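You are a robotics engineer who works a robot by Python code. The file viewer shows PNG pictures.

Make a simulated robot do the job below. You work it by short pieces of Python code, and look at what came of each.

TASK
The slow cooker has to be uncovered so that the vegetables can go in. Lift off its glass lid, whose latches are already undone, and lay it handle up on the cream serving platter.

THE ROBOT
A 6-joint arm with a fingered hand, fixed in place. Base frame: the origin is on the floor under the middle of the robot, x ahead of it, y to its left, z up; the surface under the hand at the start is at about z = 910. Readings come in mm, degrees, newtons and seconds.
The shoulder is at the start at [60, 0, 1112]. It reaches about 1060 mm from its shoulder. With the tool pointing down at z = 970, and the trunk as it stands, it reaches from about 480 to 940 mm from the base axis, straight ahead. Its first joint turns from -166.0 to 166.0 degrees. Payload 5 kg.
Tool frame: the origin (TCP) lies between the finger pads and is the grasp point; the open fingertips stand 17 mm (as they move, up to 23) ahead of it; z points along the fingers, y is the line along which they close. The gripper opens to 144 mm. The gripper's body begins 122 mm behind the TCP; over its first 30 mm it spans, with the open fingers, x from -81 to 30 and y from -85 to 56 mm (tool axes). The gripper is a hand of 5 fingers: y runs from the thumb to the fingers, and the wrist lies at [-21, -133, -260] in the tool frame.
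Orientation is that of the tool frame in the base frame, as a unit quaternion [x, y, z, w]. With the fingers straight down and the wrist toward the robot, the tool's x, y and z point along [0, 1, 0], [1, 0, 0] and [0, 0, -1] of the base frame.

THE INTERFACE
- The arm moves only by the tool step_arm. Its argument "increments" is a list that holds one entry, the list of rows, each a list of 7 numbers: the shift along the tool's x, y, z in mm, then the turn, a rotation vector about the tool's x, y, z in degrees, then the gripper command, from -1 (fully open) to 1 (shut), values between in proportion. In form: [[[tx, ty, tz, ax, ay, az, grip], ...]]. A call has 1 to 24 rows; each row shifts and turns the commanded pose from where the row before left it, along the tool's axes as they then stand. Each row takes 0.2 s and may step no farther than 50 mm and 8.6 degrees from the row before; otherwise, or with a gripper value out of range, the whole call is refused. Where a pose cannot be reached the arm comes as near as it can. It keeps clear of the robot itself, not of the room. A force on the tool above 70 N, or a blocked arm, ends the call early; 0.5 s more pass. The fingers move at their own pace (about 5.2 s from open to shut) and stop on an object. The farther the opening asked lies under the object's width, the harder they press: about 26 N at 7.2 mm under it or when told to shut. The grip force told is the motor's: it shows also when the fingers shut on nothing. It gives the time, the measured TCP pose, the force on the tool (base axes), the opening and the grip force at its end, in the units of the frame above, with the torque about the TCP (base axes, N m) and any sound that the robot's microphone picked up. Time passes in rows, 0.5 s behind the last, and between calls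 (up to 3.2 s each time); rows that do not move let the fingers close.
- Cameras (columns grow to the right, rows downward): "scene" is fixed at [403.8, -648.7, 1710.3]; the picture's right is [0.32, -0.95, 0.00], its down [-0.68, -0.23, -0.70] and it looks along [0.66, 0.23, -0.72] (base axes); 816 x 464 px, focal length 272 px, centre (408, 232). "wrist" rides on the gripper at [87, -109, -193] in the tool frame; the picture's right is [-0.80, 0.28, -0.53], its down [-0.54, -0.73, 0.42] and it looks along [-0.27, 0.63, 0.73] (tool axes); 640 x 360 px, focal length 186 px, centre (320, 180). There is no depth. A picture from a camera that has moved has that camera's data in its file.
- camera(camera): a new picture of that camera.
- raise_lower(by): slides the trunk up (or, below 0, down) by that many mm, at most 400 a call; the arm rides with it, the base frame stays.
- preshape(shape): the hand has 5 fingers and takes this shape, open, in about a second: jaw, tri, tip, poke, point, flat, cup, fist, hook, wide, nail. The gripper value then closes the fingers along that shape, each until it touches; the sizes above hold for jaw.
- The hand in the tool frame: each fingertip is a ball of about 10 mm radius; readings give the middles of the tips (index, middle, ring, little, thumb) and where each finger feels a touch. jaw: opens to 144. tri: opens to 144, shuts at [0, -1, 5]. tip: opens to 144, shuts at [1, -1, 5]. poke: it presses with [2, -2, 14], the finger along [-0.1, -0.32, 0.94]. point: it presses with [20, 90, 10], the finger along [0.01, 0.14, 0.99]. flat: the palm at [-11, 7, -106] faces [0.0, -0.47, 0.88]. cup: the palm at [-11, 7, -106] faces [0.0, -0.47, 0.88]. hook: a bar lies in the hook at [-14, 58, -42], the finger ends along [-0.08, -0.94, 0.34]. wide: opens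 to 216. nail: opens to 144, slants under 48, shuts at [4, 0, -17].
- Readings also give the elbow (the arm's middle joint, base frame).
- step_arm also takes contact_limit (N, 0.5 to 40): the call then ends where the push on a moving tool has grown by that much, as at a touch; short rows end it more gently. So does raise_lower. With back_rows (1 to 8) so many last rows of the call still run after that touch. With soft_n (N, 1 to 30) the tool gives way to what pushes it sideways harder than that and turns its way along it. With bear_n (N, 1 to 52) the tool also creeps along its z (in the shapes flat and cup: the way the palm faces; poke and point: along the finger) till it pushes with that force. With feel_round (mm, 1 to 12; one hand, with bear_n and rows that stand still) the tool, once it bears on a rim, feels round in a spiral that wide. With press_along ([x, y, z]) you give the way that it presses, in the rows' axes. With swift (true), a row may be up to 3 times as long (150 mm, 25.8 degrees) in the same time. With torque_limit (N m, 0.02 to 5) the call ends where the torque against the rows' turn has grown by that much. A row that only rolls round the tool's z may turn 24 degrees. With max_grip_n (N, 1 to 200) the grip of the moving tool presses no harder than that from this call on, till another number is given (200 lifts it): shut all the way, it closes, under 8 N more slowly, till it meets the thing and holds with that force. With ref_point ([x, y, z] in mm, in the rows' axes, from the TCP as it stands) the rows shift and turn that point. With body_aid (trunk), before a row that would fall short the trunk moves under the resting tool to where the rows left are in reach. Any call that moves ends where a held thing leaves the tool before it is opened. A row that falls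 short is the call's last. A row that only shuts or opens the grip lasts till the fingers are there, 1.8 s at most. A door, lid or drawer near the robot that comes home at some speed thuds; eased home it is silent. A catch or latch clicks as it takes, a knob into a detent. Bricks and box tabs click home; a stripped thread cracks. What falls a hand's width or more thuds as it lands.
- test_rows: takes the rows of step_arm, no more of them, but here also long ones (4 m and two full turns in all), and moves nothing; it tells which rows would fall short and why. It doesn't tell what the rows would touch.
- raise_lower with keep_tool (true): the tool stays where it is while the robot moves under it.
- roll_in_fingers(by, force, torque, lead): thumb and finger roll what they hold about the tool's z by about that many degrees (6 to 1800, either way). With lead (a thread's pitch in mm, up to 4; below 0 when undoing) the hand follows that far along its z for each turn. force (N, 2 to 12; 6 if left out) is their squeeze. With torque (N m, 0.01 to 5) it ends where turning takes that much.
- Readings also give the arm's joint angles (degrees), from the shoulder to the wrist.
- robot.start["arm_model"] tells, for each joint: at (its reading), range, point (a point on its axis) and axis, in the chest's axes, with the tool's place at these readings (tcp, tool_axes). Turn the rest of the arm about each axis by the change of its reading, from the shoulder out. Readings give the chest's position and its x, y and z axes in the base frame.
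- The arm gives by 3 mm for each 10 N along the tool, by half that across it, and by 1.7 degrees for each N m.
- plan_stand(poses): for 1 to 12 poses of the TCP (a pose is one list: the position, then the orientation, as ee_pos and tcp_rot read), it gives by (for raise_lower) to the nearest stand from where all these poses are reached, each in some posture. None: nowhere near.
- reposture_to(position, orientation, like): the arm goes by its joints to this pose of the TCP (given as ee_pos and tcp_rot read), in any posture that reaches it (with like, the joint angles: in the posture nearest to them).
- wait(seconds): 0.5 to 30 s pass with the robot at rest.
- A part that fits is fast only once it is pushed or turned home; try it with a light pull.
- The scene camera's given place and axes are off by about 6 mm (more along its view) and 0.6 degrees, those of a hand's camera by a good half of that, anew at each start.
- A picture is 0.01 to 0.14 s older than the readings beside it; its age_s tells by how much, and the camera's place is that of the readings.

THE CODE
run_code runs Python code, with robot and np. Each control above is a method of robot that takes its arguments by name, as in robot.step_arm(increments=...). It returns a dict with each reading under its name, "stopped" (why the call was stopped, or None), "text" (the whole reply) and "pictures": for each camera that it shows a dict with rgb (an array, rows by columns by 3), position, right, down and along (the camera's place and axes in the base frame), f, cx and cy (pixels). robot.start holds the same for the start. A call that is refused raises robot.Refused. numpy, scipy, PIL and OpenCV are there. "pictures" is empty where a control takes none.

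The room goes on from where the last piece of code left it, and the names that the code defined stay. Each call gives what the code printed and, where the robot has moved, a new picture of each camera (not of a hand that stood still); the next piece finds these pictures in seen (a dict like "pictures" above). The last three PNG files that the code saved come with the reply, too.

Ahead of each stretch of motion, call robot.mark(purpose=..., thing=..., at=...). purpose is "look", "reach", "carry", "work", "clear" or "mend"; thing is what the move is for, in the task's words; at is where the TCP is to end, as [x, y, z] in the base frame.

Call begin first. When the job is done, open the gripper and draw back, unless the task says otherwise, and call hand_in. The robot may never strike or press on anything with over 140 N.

Request:
begin()

```text
The code runs in /workdir/runs/start0.
time_s: 0.0
ee_pos: [553.9, -29.4, 1310.1]
tcp_rot: [0.707, 0.707, 0.0, -0.001]
ft_force: [-0.1, 0.3, -0.4]
moment: [0.03, -0.02, -0.03]
grip_width: 143.6
gripper_force: 0.1
shape: jaw
fingertips: [[8.9, 81.1, 5.0], [-16.2, 81.2, 5.5], [-39.8, 83.1, 0.4], [-60.8, 79.8, -25.5], [-0.2, -82.8, 3.6]]
joint angles: [8.0, -12.0, 0.0, 92.5, -15.3, 74.0, -29.5]
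elbow: [25.3, 6.3, 1464.7]
trunk travel left (down, up): [-521.0, 69.0]
chest position: [-0.7, 0.3, 1109.9]
chest axes: [[1.0, -0.0002, -0.0005], [0.0002, 1.0, -0.0003], [0.0005, 0.0003, 1.0]]
at 0 s; pictures: scene, wrist
```

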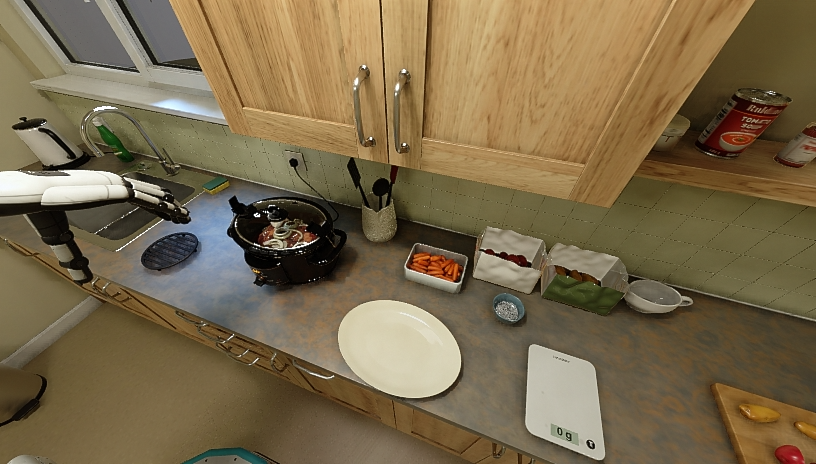

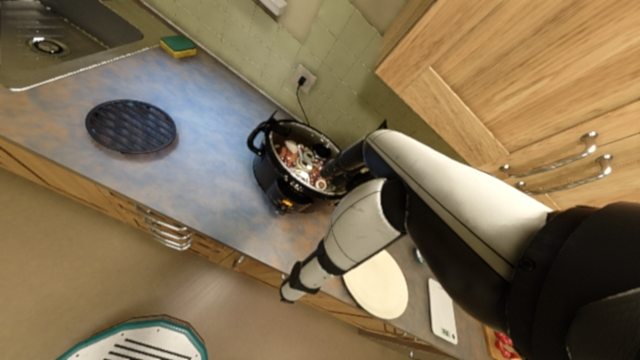

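```python
from PIL import Image
import json
S=robot.start
print({k:v for k,v in S.items() if k not in('pictures','text')})
P=S['pictures']
for k,v in P.items(): print(k,{a:b for a,b in v.items() if a!='rgb'})
def crop(p,box,s,name):
    im=Image.fromarray(np.asarray(p['rgb']).astype(np.uint8)).crop(box)
    im=im.resize((im.width*s,im.height*s),Image.LANCZOS); im.save(name)
crop(P['scene'],(210,175,370,300),7,'a.png')
crop(P['wrist'],(230,100,390,230),7,'b.png')
crop(P['scene'],(200,150,560,420),3,'c.png')
```

```text
{'stopped': None, 'time_s': 0.0, 'ee_pos': [553.9, -29.4, 1310.1], 'tcp_rot': [0.707, 0.707, 0.0, -0.001], 'ft_force': [-0.1, 0.3, -0.4], 'moment': [0.03, -0.02, -0.03], 'grip_width': 143.6, 'gripper_force': 0.1, 'shape': 'jaw', 'fingertips': [[8.9, 81.1, 5.0], [-16.2, 81.2, 5.5], [-39.8, 83.1, 0.4], [-60.8, 79.8, -25.5], [-0.2, -82.8, 3.6]], 'joint angles': [8.0, -12.0, 0.0, 92.5, -15.3, 74.0, -29.5], 'elbow': [25.3, 6.3, 1464.7], 'trunk travel left (down, up)': [-521.0, 69.0], 'chest position': [-0.7, 0.3, 1109.9], 'chest axes': [[1.0, -0.0002, -0.0005], [0.0002, 1.0, -0.0003], [0.0005, 0.0003, 1.0]], 'arm_model': {'at': [7.98, -11.97, 0.0, 92.49, -15.27, 74.03, -29.51], 'range': [[-164.0, 164.0], [-84.0, 118.0], [0.0, 0.0], [2.0, 147.0], [-164.0, 164.0], [-164.0, 164.0], [-172.0, 172.0]], 'point': [[59.5, -0.3, -171.4], [59.5, -0.4, 0.3], [37.6, 2.7, 104.1], [24.6, 4.4, 354.4], [146.4, -12.7, 414.7], [418.9, -50.9, 460.7], [461.0, -50.9, 404.9]], 'axis': [[0.0005, 0.0003, -1.0], [0.1389, 0.9903, 0.0004], [0.0, 0.0, 0.0], [0.1389, 0.9903, 0.0004], [0.9767, -0.137, 0.1651], [0.6418, 0.7535, -0.1421], [0.6023, 0.0002, -0.7983]], 'slides': [False, False, False, False, False, False, False], 'tcp': [552.3, -29.6, 200.6], 'tool_axes': [[0.0002, 1.0, 0.0004], [1.0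, -0.0002, 0.0006], [0.0006, 0.0004, -1.0]]}}
scene {'position': array([ 403.8, -648.7, 1710.3]), 'right': array([ 0.3235, -0.9462,  0.    ]), 'down': array([-0.6793, -0.2322, -0.6961]), 'along': array([ 0.6587,  0.2252, -0.7179]), 'f': 272.0, 'cx': 408.0, 'cy': 232.0, 'age_s': 0.06}
wrist {'position': array([ 444.4,   58.4, 1503.8]), 'right': array([ 0.2842, -0.7967,  0.5335]), 'down': array([-0.7261, -0.5422, -0.4229]), 'along': array([ 0.6262, -0.2671, -0.7325]), 'f': 186.5, 'cx': 320.0, 'cy': 180.0, 'age_s': 0.04}
at 0 s; pictures: a.png, b.png, c.png
```

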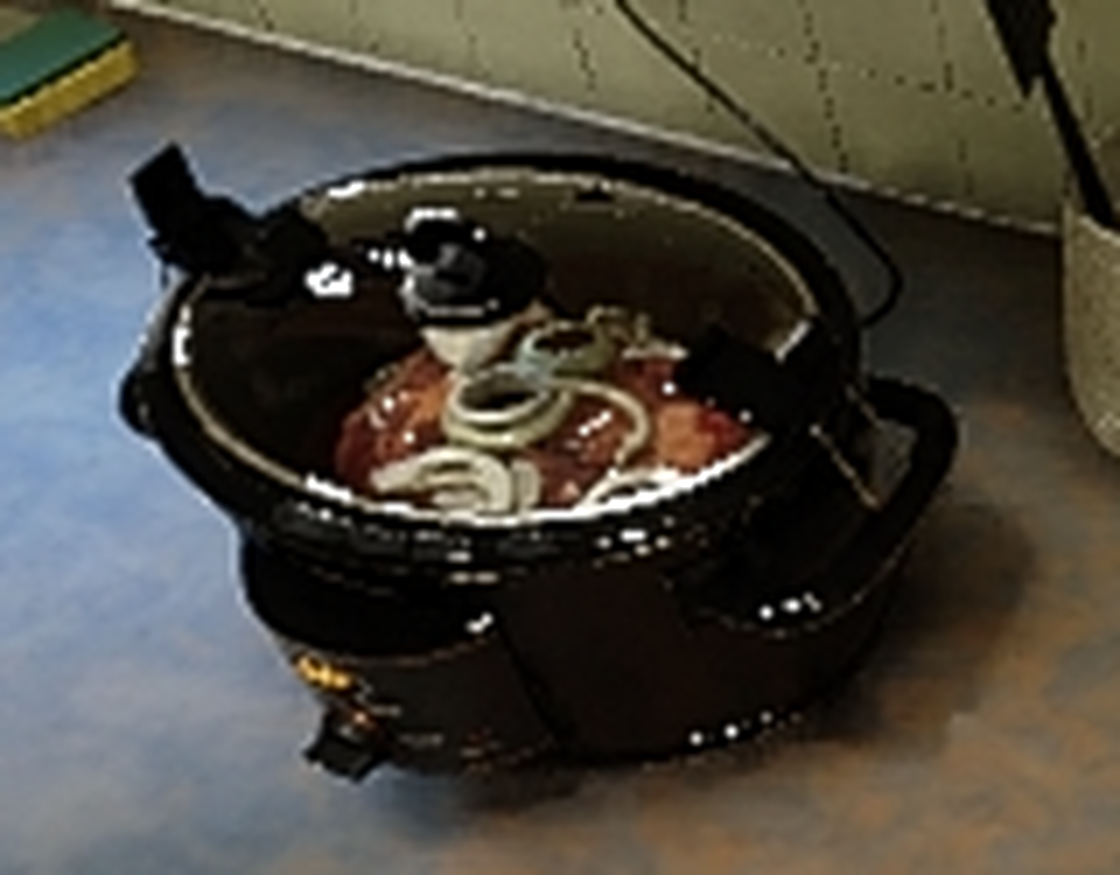

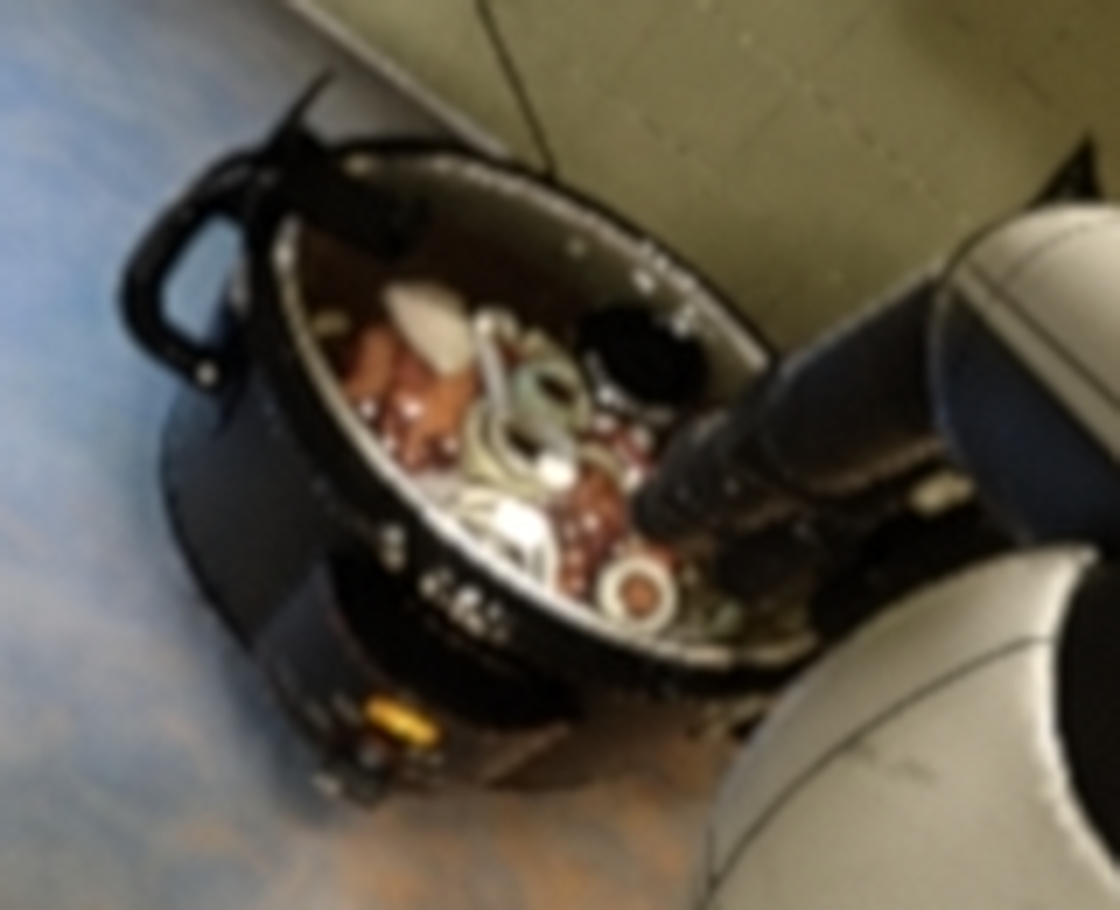

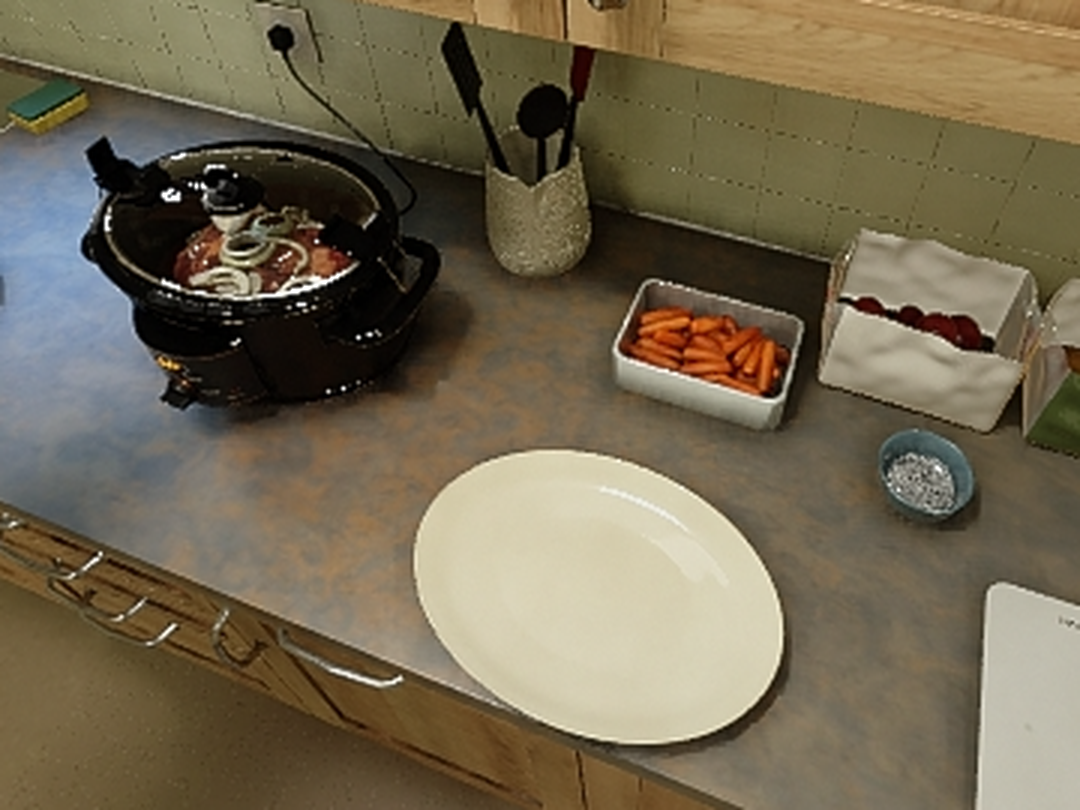

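```python
def ray(p,u,v):
    d=np.array(p['along'])+np.array(p['right'])*(u-p['cx'])/p['f']+np.array(p['down'])*(v-p['cy'])/p['f']
    return np.array(p['position'],float),d/np.linalg.norm(d)
def onz(p,u,v,z):
    o,d=ray(p,u,v); return o+d*(z-o[2])/d[2]
def tri(*obs):
    A=np.zeros((3,3));b=np.zeros(3);R=[]
    for p,u,v in obs:
        o,d=ray(p,u,v);M=np.eye(3)-np.outer(d,d);A+=M;b+=M@o;R.append((o,M))
    x=np.linalg.solve(A,b);return x.round(1),[round(np.linalg.norm(M@(x-o)),1) for o,M in R]
def proj(p,X):
    d=np.array(X,float)-p['position'];z=d@p['along']
    return np.stack([p['cx']+p['f']*(d@p['right'])/z,p['cy']+p['f']*(d@p['down'])/z],-1)
def cropg(p,box,s,name,g=0.5,ret=False):
    a=(255*(np.asarray(p['rgb'])/255.)**g).astype(np.uint8)
    im=Image.fromarray(a).crop(box)
    im=im.resize((im.width*s,im.height*s),Image.BICUBIC)
    if name: im.save(name)
    return im
sc,wr=P['scene'],P['wrist']
print('knob',tri((sc,210+455/7,175+265/7),(wr,230+645/7,100+350/7)))
print('light',tri((sc,210+322/7,175+672/7),(wr,230+402/7,100+720/7)))
print('vent',tri((sc,210+592/7,175+195/7),(wr,230+577/7,100+245/7)))
print('latch tip',tri((sc,210+155/7,175+160/7),(wr,230+325/7,100+78/7)))
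print('trivet',tri((sc,170,251),(wr,131,127)))
print('sponge',tri((sc,215,183),(wr,178,43)))
pl=[(415,560),(450,488),(540,450),(640,470),(730,530),(784,630),(750,712),(650,744),(550,725),(460,660)]
for u,v in pl: print(onz(sc,200+u/3,150+v/3,930).round())
cropg(sc,(250,190,310,240),18,'a.png')
cropg(wr,(295,125,355,175),18,'b.png')
cropg(sc,(210,175,370,300),7,'c.png')
```

```text
knob (array([ 869.2,  -47.7, 1135.3]), [np.float64(4.7), np.float64(4.7)])
light (array([ 716.5,  -47.8, 1025.4]), [np.float64(5.5), np.float64(5.5)])
vent (array([ 989.3,  -11.1, 1065.7]), [np.float64(9.2), np.float64(9.2)])
latch tip (array([ 876.3,  121. , 1145.1]), [np.float64(5.4), np.float64(5.4)])
trivet (array([731. , 412.9, 920.5]), [np.float64(10.1), np.float64(10.1)])
sponge (array([1126. ,  588.6,  919.3]), [np.float64(10.7), np.float64(10.7)])
[ 653. -349.  930.]
[ 732. -346.  930.]
[ 802. -417.  930.]
[ 815. -526.  930.]
[ 781. -631.  930.]
[ 704. -701.  930.]
[ 628. -686.  930.]
[ 578. -612.  930.]
[ 564. -528.  930.]
[ 585. -432.  930.]
at 0 s; pictures: a.png, b.png, c.png
```

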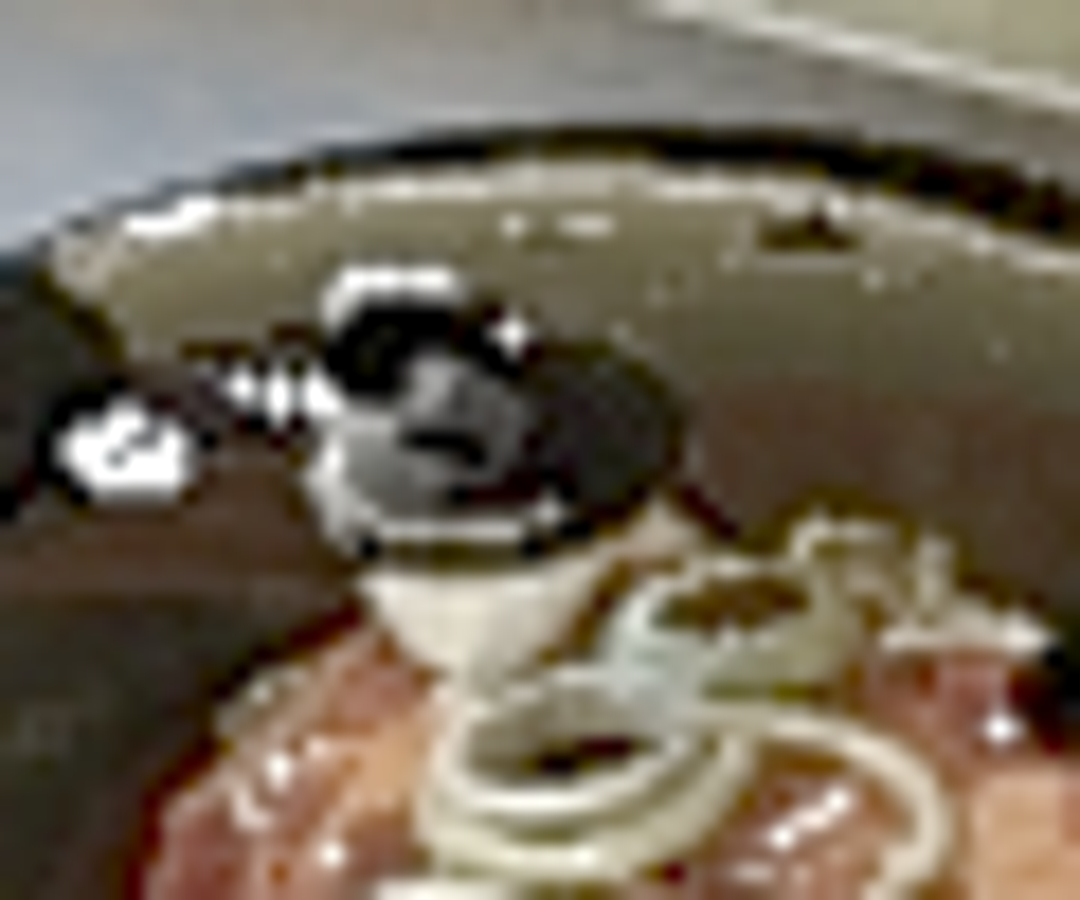

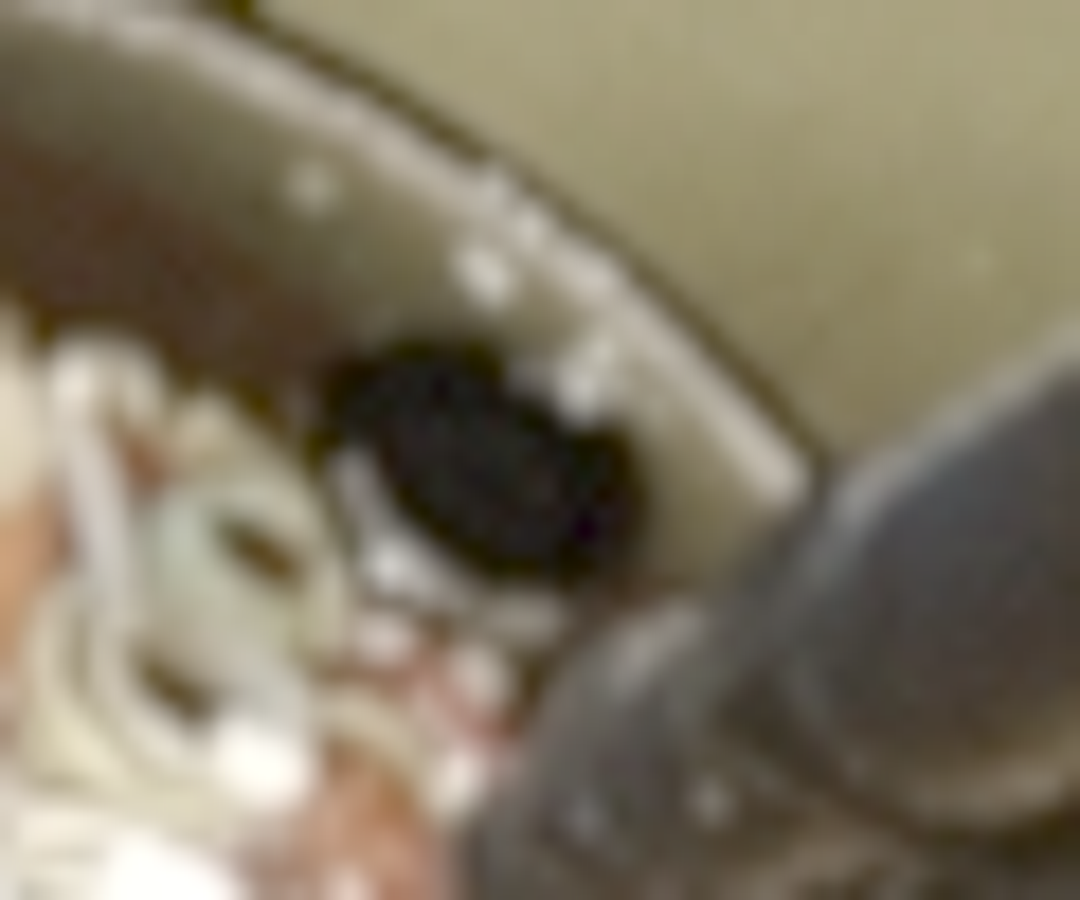

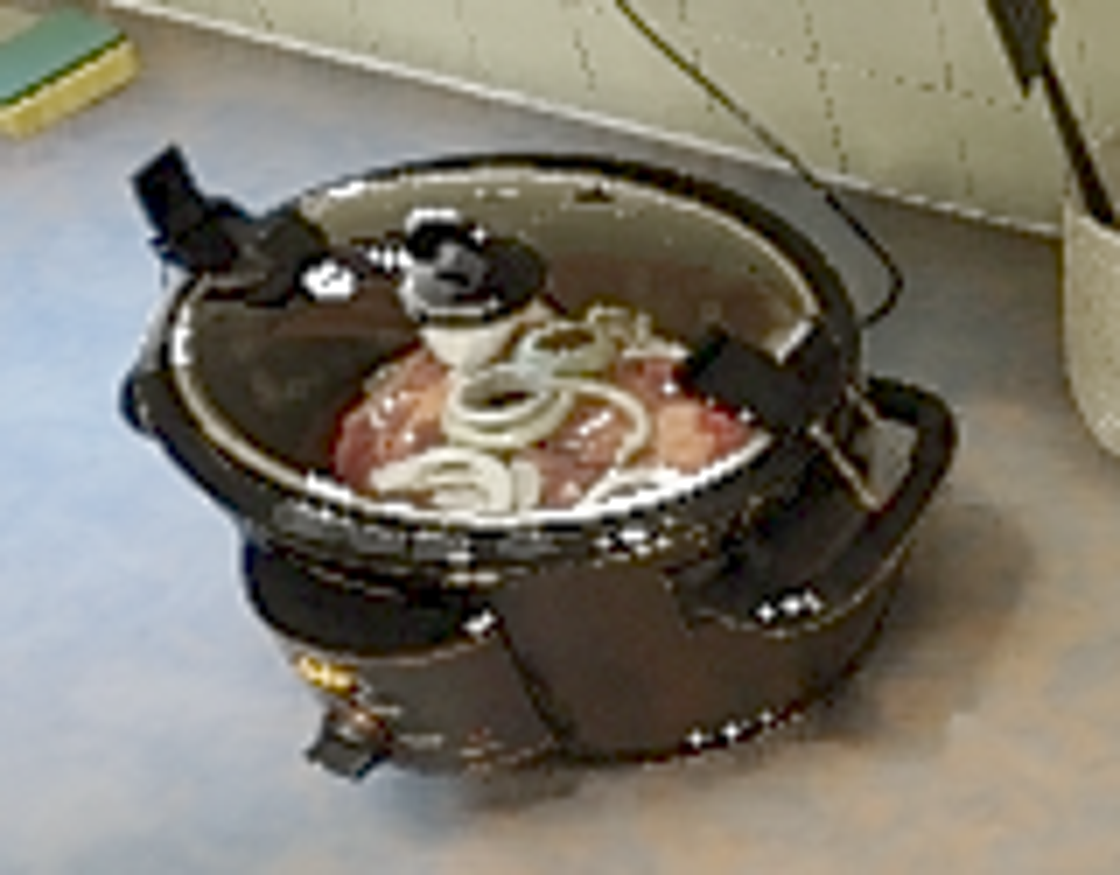

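```python
print('cab corner',tri((sc,232,131),(wr,375,72)))
print('h1 low',tri((sc,370,142),(wr,505,168)))
print('h2 low',tri((sc,404,148),(wr,521,184)))
print('h1 hi',tri((sc,364,70),(wr,591,136)))
print('h2 hi',tri((sc,404,75),(wr,606,159)))
print('plug',tri((sc,293,162),(wr,302,80)))
cropg(sc,(330,50,450,180),7,'a.png',1)
cropg(wr,(480,110,630,210),7,'b.png',1)
cropg(wr,(230,100,390,230),7,'c.png',.55)
rs=[(180,335),(215,425),(320,487),(450,517),(560,512),(680,485),(760,440),(810,320),(760,255),(690,208),(600,180),(510,172),(420,177),(345,190)]
rw=[(287,255),(300,335),(345,415),(430,510),(520,580),(620,635),(720,657),(800,650),(760,355),(680,280),(600,222),(500,178),(400,160)]
import cv2
for z in (1070,1080,1090,1100,1110):
    a=np.array([onz(sc,210+u/7,175+v/7,z)[:2] for u,v in rs],np.float32)
    b=np.array([onz(wr,230+u/7,100+v/7,z)[:2] for u,v in rw],np.float32)
    print(z,np.round(np.hstack(cv2.fitEllipse(a)),1),np.round(np.hstack(cv2.fitEllipse(b)),1))
for z in (915,925,935):
    a=np.array([onz(sc,200+u/3,150+v/3,z)[:2] for u,v in pl],np.float32);print(z,np.round(np.hstack(cv2.fitEllipse(a)),1))
```

```text
cab corner (array([ 885.8,  -12.5, 1384.2]), [np.float64(9.3), np.float64(9.3)])
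h1 low (array([ 878.3, -403. , 1428.6]), [np.float64(5.0), np.float64(5.0)])
h2 low (array([ 879.3, -477.9, 1428.8]), [np.float64(4.2), np.float64(4.2)])
h1 hi (array([ 880.5, -406.2, 1561. ]), [np.float64(6.3), np.float64(6.3)])
h2 hi (array([ 878.6, -480.5, 1560.3]), [np.float64(6.4), np.float64(6.4)])
plug (array([1200.6,  136.5, 1085.4]), [np.float64(7.2), np.float64(7.2)])
1070 [896.3 -22.6 224.7 328.2 177.5] [ 8.850e+02 -5.680e+01  2.277e+02  3.243e+02  8.000e-01]
1080 [888.7 -32.4 221.2 323.  177.5] [ 8.748e+02 -5.410e+01  2.224e+02  3.168e+02  8.000e-01]
1090 [881.  -42.2 217.7 317.9 177.5] [ 8.647e+02 -5.150e+01  2.172e+02  3.094e+02  8.000e-01]
1100 [873.3 -51.9 214.2 312.8 177.5] [ 8.545e+02 -4.880e+01  2.119e+02  3.019e+02  8.000e-01]
1110 [865.6 -61.7 210.7 307.7 177.5] [ 8.443e+02 -4.620e+01  2.067e+02  2.944e+02  8.000e-01]
915 [ 695.5 -517.4  255.   373.4  173.6]
925 [ 691.8 -519.   251.8  368.7  173.6]
935 [ 688.1 -520.7  248.6  364.   173.6]
at 0 s; pictures: a.png, b.png, c.png
```

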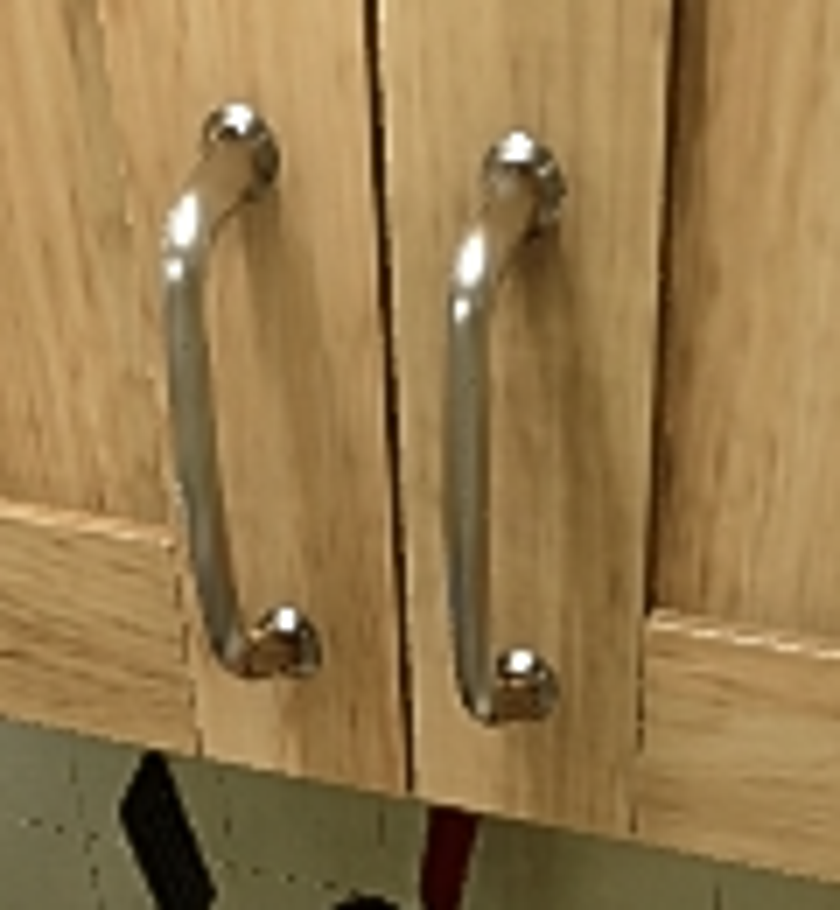

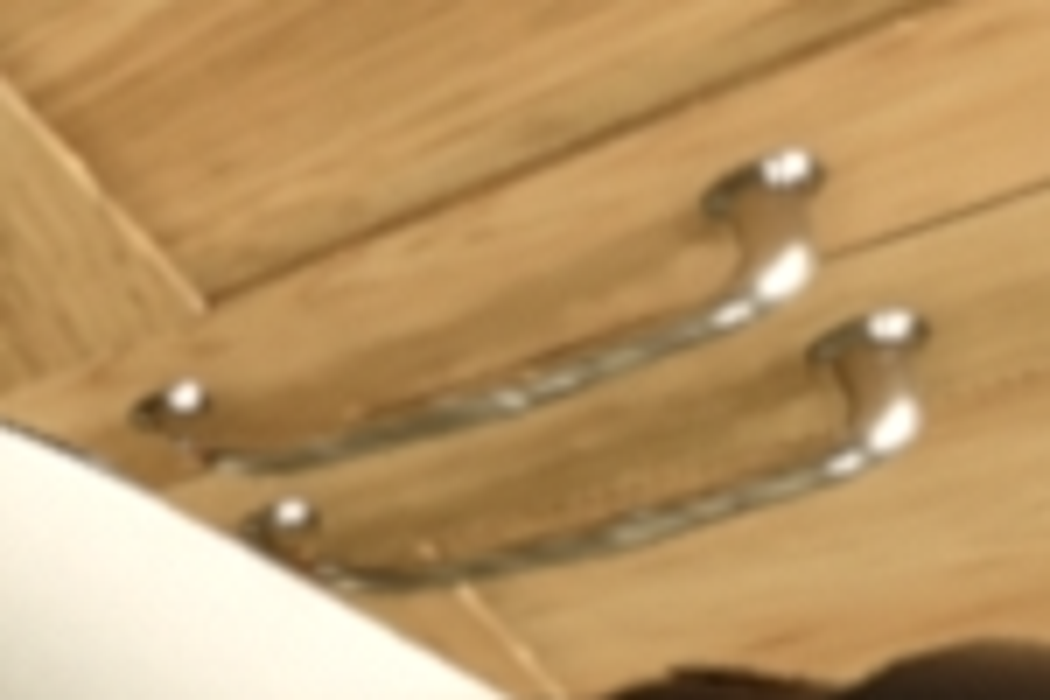

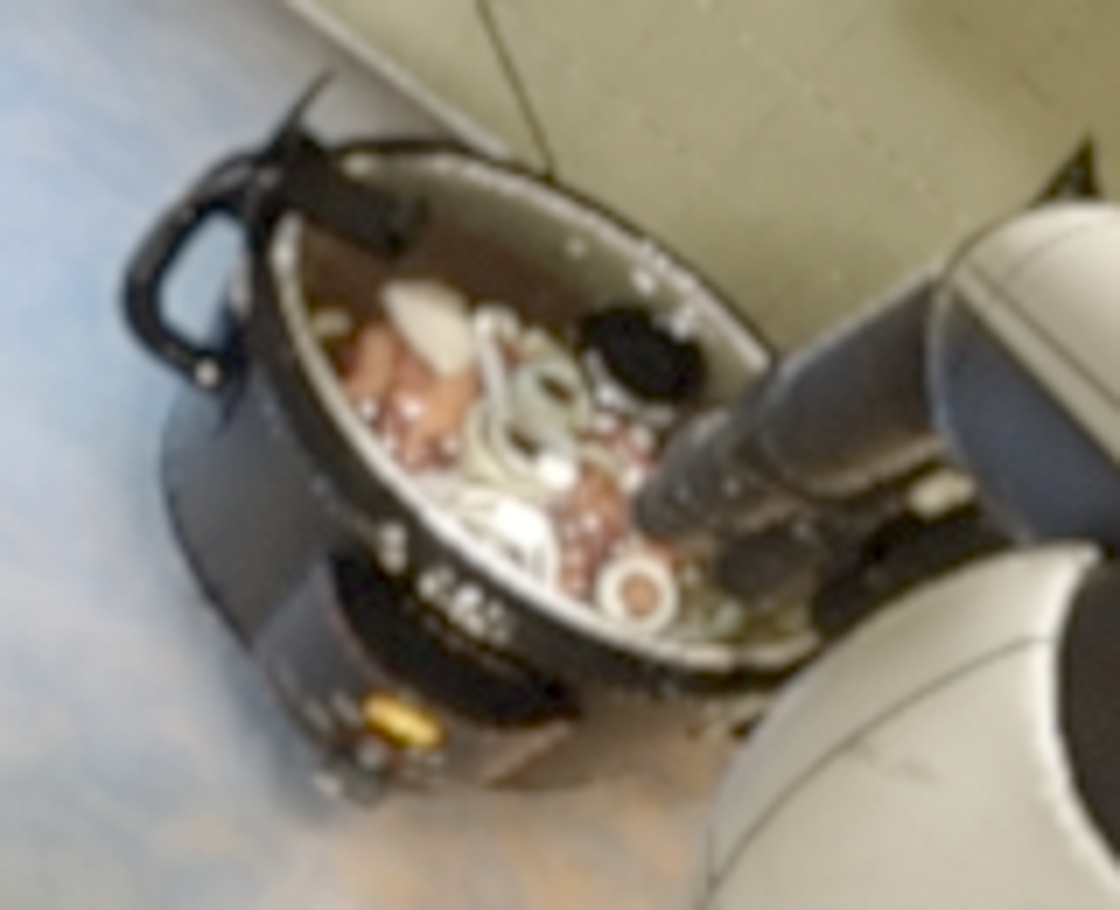

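```python
from scipy.spatial.transform import Rotation as Ro, Slerp
from scipy.interpolate import CubicSpline, PchipInterpolator
R0=Ro.from_matrix(np.array([[0,1,0],[1,0,0],[0,0,-1]]).T)
last=S
def rows_from(p0,r0,ps,rs,gs):
    rows=[];p=np.array(p0,float);r=r0
    for q,s,g in zip(ps,rs,gs):
        rows.append([*map(float,r.inv().apply(np.array(q)-p)),*map(float,(r.inv()*s).as_rotvec(degrees=True)),float(g)]);p=np.array(q,float);r=s
    return rows
def plan(way,n,g0,g1,r1=R0,ease=True):
    p0=np.array(last['ee_pos'],float);r0=Ro.from_quat(last['tcp_rot'])
    W=np.vstack([p0]+[np.array(w,float) for w in way])
    L=np.r_[0,np.cumsum(np.linalg.norm(np.diff(W,axis=0),axis=1))];L/=L[-1]
    f=PchipInterpolator(L,W)
    t=np.arange(1,n+1)/n;s=t*t*(3-2*t) if ease else t
    sl=Slerp([0,1],Ro.concatenate([r0,r1 if r1 is not None else r0]))
    return rows_from(p0,r0,f(s),[sl(min(x,1)) for x in s],g0+(g1-g0)*t)
def go(rows,**k):
    global last
    last=robot.step_arm(increments=[rows],**k);print(last['text']);return last
q=list(R0.as_quat())
print(robot.plan_stand(poses=[[866,-46,1135]+q,[830,-46,1200]+q,[690,-520,1150]+q,[690,-520,965]+q])['text'])
rows=plan([[795,-48,1220]],12,-1,-0.8)
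print(robot.test_rows(increments=[rows])['text'])
robot.mark(purpose='reach',thing='glass lid handle',at=[866,-46,1140])
last=robot.preshape(shape='tri');print(last['text'])
go(plan([[795,-48,1220]],12,-1,-0.8))
```

```text
by: None
every row is in reach
fingertips at the last pose, as now bent (base frame): [[875.0, -39.0, 1217.0], [876.0, -64.0, 1216.0], [877.0, -87.0, 1222.0], [874.0, -109.0, 1248.0], [711.0, -48.0, 1219.0]]
time_s: 0.9
ee_pos: [553.3, -29.9, 1312.2]
tcp_rot: [0.708, 0.706, -0.001, 0.0]
ft_force: [0.2, 0.1, 0.8]
moment: [-0.01, 0.02, -0.01]
grip_width: 142.0
gripper_force: 0.0
shape: tri
fingertips: [[12.1, 81.1, 5.2], [-13.0, 81.9, 6.1], [-35.5, -10.0, -74.8], [-52.0, -13.4, -78.4], [-0.2, -82.8, 3.6]]
joint angles: [7.9, -12.0, 0.0, 92.4, -15.4, 74.2, -29.4]
elbow: [25.3, 6.3, 1464.7]
trunk travel left (down, up): [-521.0, 69.0]
chest position: [-0.7, 0.3, 1109.9]
chest axes: [[1.0, 0.0, -0.0004], [0.0, 1.0, -0.0003], [0.0004, 0.0003, 1.0]]
time_s: 4.5
ee_pos: [793.6, -47.3, 1218.7]
tcp_rot: [0.707, 0.707, 0.0, -0.001]
ft_force: [0.1, -0.9, 1.1]
moment: [0.02, -0.03, 0.01]
grip_width: 128.2
gripper_force: 0.1
shape: tri
fingertips: [[11.5, 74.4, 5.7], [-12.8, 74.7, 5.3], [-34.8, -9.3, -79.3], [-51.5, -11.0, -87.9], [-0.1, -75.8, 4.5]]
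joint angles: [6.5, 27.3, 0.0, 57.8, -14.1, 68.2, -26.4]
elbow: [254.3, -19.6, 1410.1]
joints allow a turn about the tool's z of: [70.0, -40.0]
trunk travel left (down, up): [-521.0, 69.0]
chest position: [2.1, -0.6, 1111.1]
chest axes: [[1.0, 0.0, -0.0014], [0.0, 1.0, -0.0002], [0.0014, 0.0002, 1.0]]
at 4 s; pictures: scene, wrist
```

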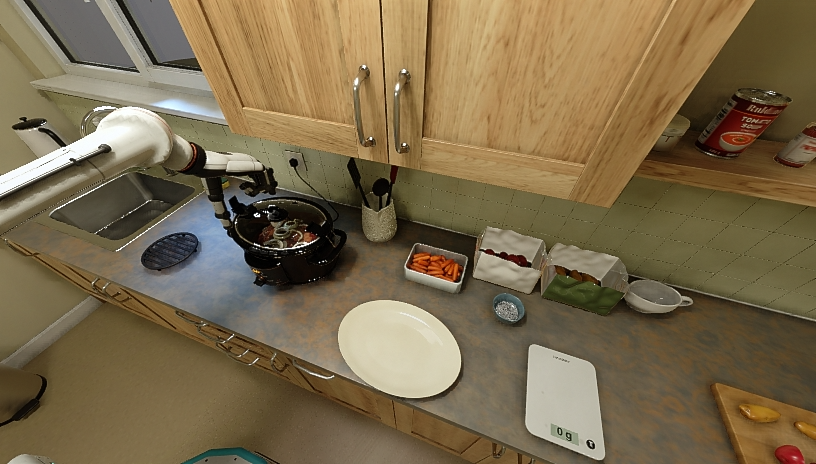

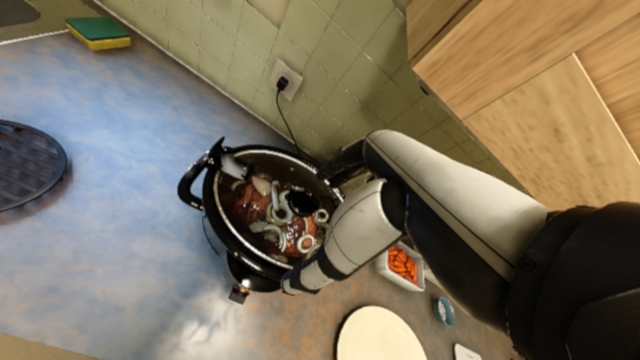

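```python
w1=seen['wrist'];s1=seen['scene']
print({a:b for a,b in w1.items() if a!='rgb'})
cropg(w1,(275,178,335,228),18,'a.png',.5)
cropg(w1,(170,120,360,310),6,'b.png',.6)
cropg(s1,(170,130,360,300),6,'c.png',.6)
for p in ([866,-46,1135],[830,-46,1200],[690,-520,1150],[690,-520,965]):
    print(p,[ (a,robot.plan_stand(poses=[p+list((Ro.from_euler('z',a,degrees=True)*R0).as_quat())])['by']) for a in (10,0,-10,-20,-30,-40,-50)])
```

```text
{'position': array([ 684.4,   40.4, 1411.7]), 'right': array([ 0.2868, -0.7961,  0.5329]), 'down': array([-0.7258, -0.5437, -0.4216]), 'along': array([ 0.6254, -0.2659, -0.7337]), 'f': 186.5, 'cx': 320.0, 'cy': 180.0, 'age_s': 0.018}
[866, -46, 1135] [(10, None), (0, None), (-10, 0.0), (-20, None), (-30, None), (-40, None), (-50, None)]
[830, -46, 1200] [(10, None), (0, 0.0), (-10, 0.0), (-20, 0.0), (-30, None), (-40, None), (-50, None)]
[690, -520, 1150] [(10, None), (0, None), (-10, None), (-20, None), (-30, None), (-40, None), (-50, None)]
[690, -520, 965] [(10, None), (0, None), (-10, 0.0), (-20, 0.0), (-30, 0.0), (-40, 0.0), (-50, 0.0)]
at 4 s; pictures: scene, wrist, a.png, b.png, c.png
```

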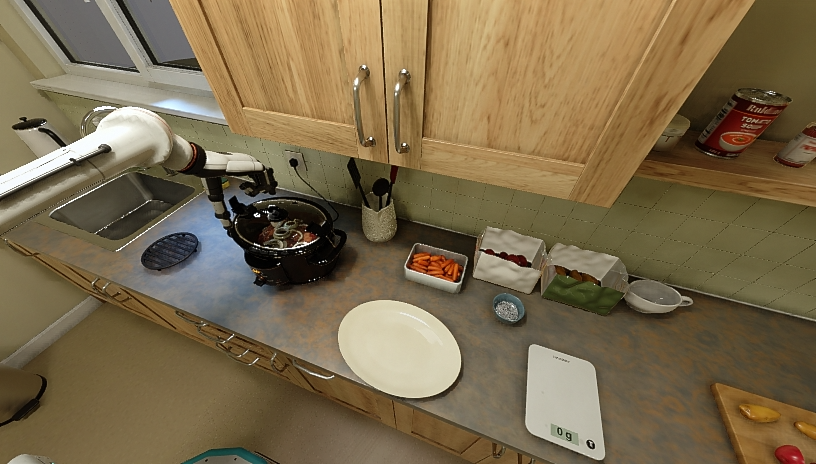

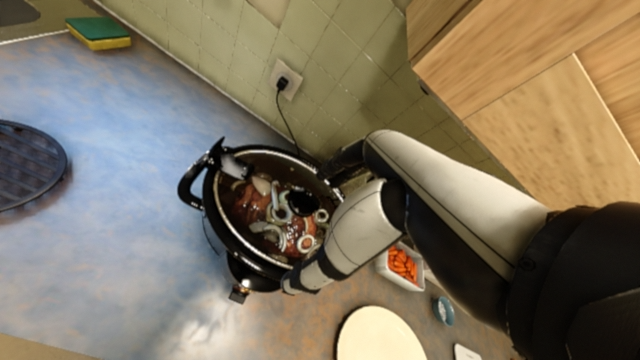

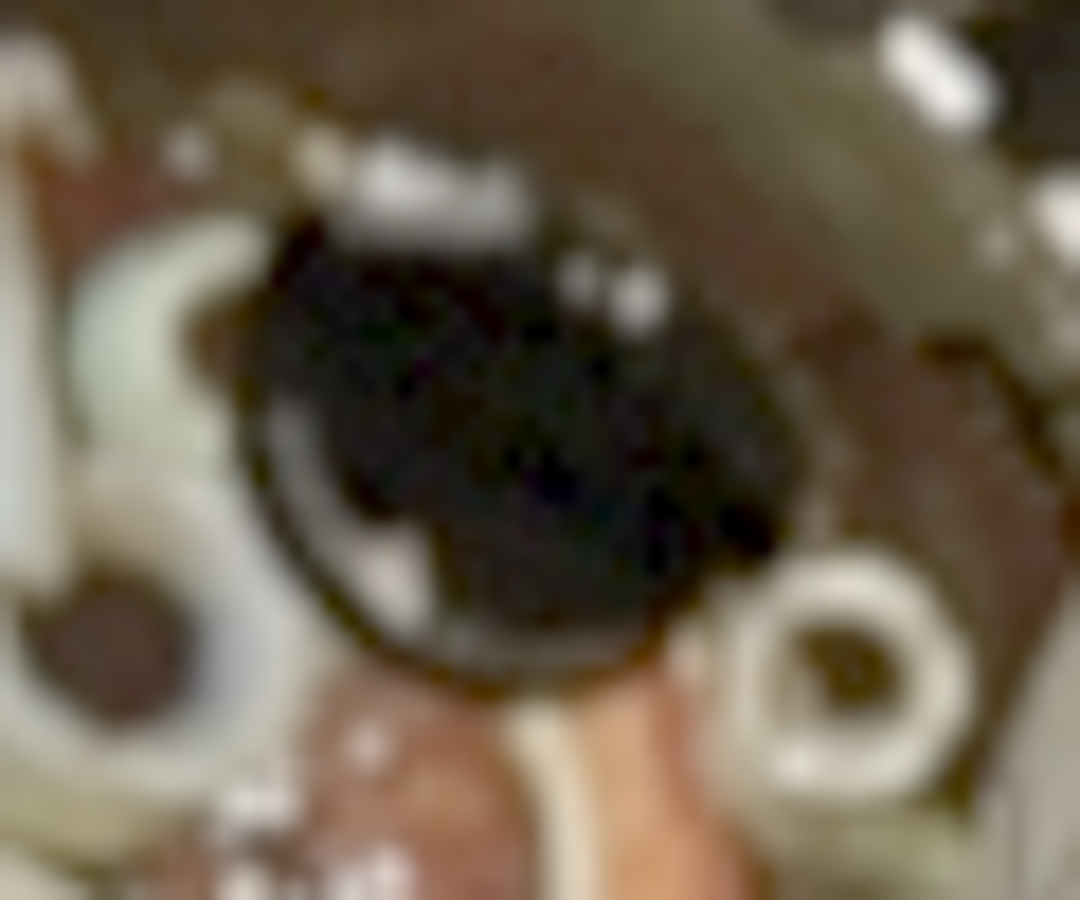

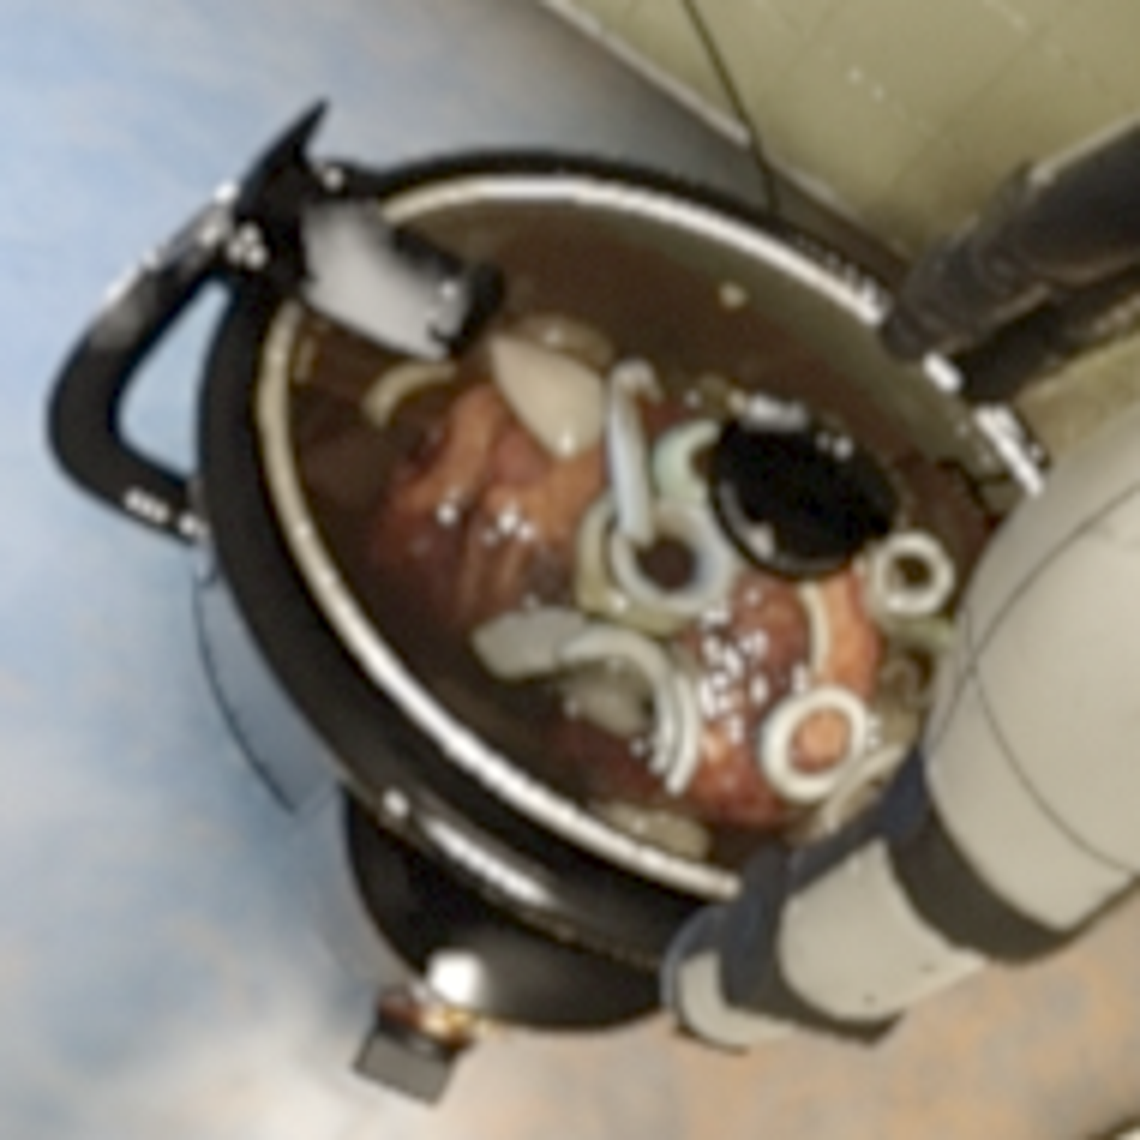

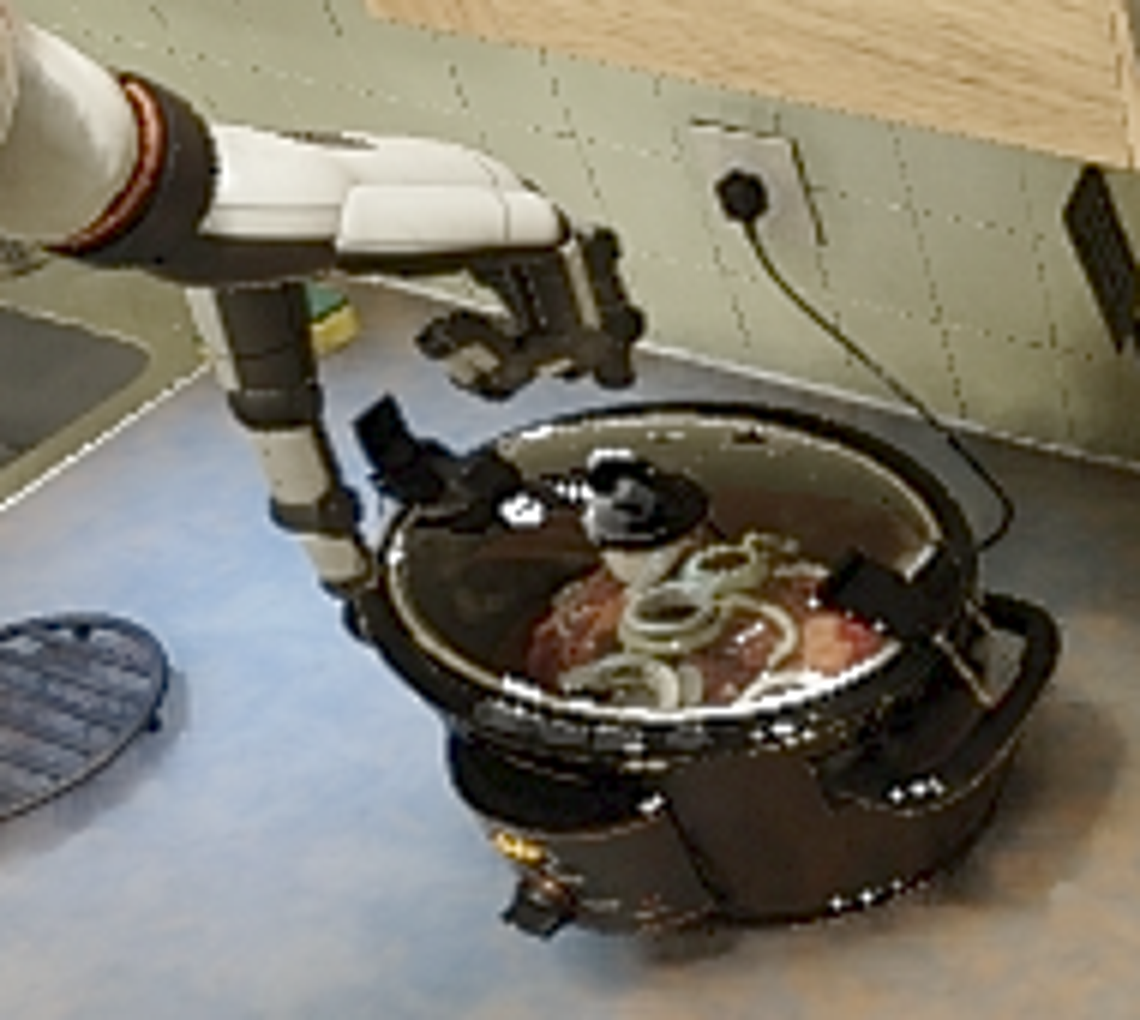

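```python
def Rz(a): return Ro.from_euler('z',a,degrees=True)*R0
def test(ps,As):
    rows=rows_from(last['ee_pos'],Ro.from_quat(last['tcp_rot']),ps,[Rz(a) for a in As],[-0.5]*len(ps))
    print(robot.test_rows(increments=[rows])['text'],'\n')
test([[845,-46,1190],[862,-46,1135],[858,-46,1190],[800,-150,1190],[730,-350,1150],[690,-490,1050],[690,-520,990],[690,-520,960]],[0,0,0,-2,-4,-6,-6,-6])
test([[845,-46,1190],[862,-46,1135],[858,-46,1190],[800,-150,1190],[730,-350,1150],[690,-490,1050],[690,-520,990],[690,-520,960]],[-3,-3,-3,-5,-8,-12,-12,-12])
from scipy.optimize import least_squares
AM=S['arm_model']
def fk(qd):
    T=np.eye(4)
    for i in range(7):
        a=np.array(AM['axis'][i])
        if np.linalg.norm(a)<.5: continue
        R=Ro.from_rotvec(a/np.linalg.norm(a)*np.radians(qd[i]-AM['at'][i])).as_matrix();p=np.array(AM['point'][i])
        M=np.eye(4);M[:3,:3]=R;M[:3,3]=p-R@p;T=T@M
    return T[:3,:3]@AM['tcp']+T[:3,3],Ro.from_matrix(T[:3,:3]@np.array(AM['tool_axes']).T)
def ik(p,r,cz=1111,q0=None):
    q0=np.array(last['joint angles'] if q0 is None else q0,float)
    def f(q):
        a,b=fk(q);return np.r_[a+[2,0,cz]-p,5*(b*r.inv()).as_rotvec(degrees=True),q[2]]
    s=least_squares(f,q0);return s.x.round(1),round(np.linalg.norm(s.fun),1)
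for p,a in (([862,-46,1135],0),([862,-46,1190],0),([690,-520,965],-6),([690,-520,1020],-6),([690,-520,965],-12),([690,-520,1150],-30)):
    print(p,a,ik(p,Rz(a)),ik(p,Rz(a),1175))
```

```text
every row is in reach
fingertips at the last pose, as now bent (base frame): [[768.0, -515.0, 955.0], [767.0, -540.0, 956.0], [680.0, -553.0, 1040.0], [677.0, -569.0, 1048.0], [618.0, -511.0, 956.0]] 

every row is in reach
fingertips at the last pose, as now bent (base frame): [[768.0, -523.0, 955.0], [764.0, -547.0, 956.0], [676.0, -551.0, 1040.0], [672.0, -567.0, 1048.0], [619.0, -504.0, 956.0]] 

[862, -46, 1135] 0 (array([  5.7,  40.8,  -0. ,  48.9, -12.7,  62.7, -24.1]), np.float64(0.0)) (array([  5.7,  40.5,   0. ,  58.3,  -8.8,  51.8, -21.7]), np.float64(0.0))
[862, -46, 1190] 0 (array([  5.7,  44. ,  -0. ,  35.7, -17.1,  74.8, -27.2]), np.float64(0.0)) (array([  5.7,  40.6,   0. ,  50.5, -12.1,  61. , -23.7]), np.float64(0.0))
[690, -520, 965] -6 (array([ 46.8,  55.5,  -0. ,  47.6,  14.1,  60.1, -70.7]), np.float64(0.0)) (array([ 46.9,  58.7,   0. ,  50.9,  19.1,  53.4, -73.3]), np.float64(0.0))
[690, -520, 1020] -6 (array([ 46.8,  54.3,  -0. ,  42. ,   9.4,  67.3, -69. ]), np.float64(0.0)) (array([ 46.8,  55.8,  -0. ,  48.2,  14.8,  59.1, -71.1]), np.float64(0.0))
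[690, -520, 965] -12 (array([ 46.1,  52.8,   0. ,  52.2,  13.3,  54.2, -62.6]), np.float64(0.0)) (array([ 46.1,  56.2,  -0. ,  55.3,  18.6,  47.5, -65.3]), np.float64(0.0))
[690, -520, 1150] -30 (array([ 43.2,  47.3,   0. ,  35.9, -10.8,  71.6, -34.8]), np.float64(0.0)) (array([ 43.2,  44.8,  -0. ,  49. ,  -5.5,  58.8, -32.9]), np.float64(0.0))
at 4 s; pictures: scene, wrist
```

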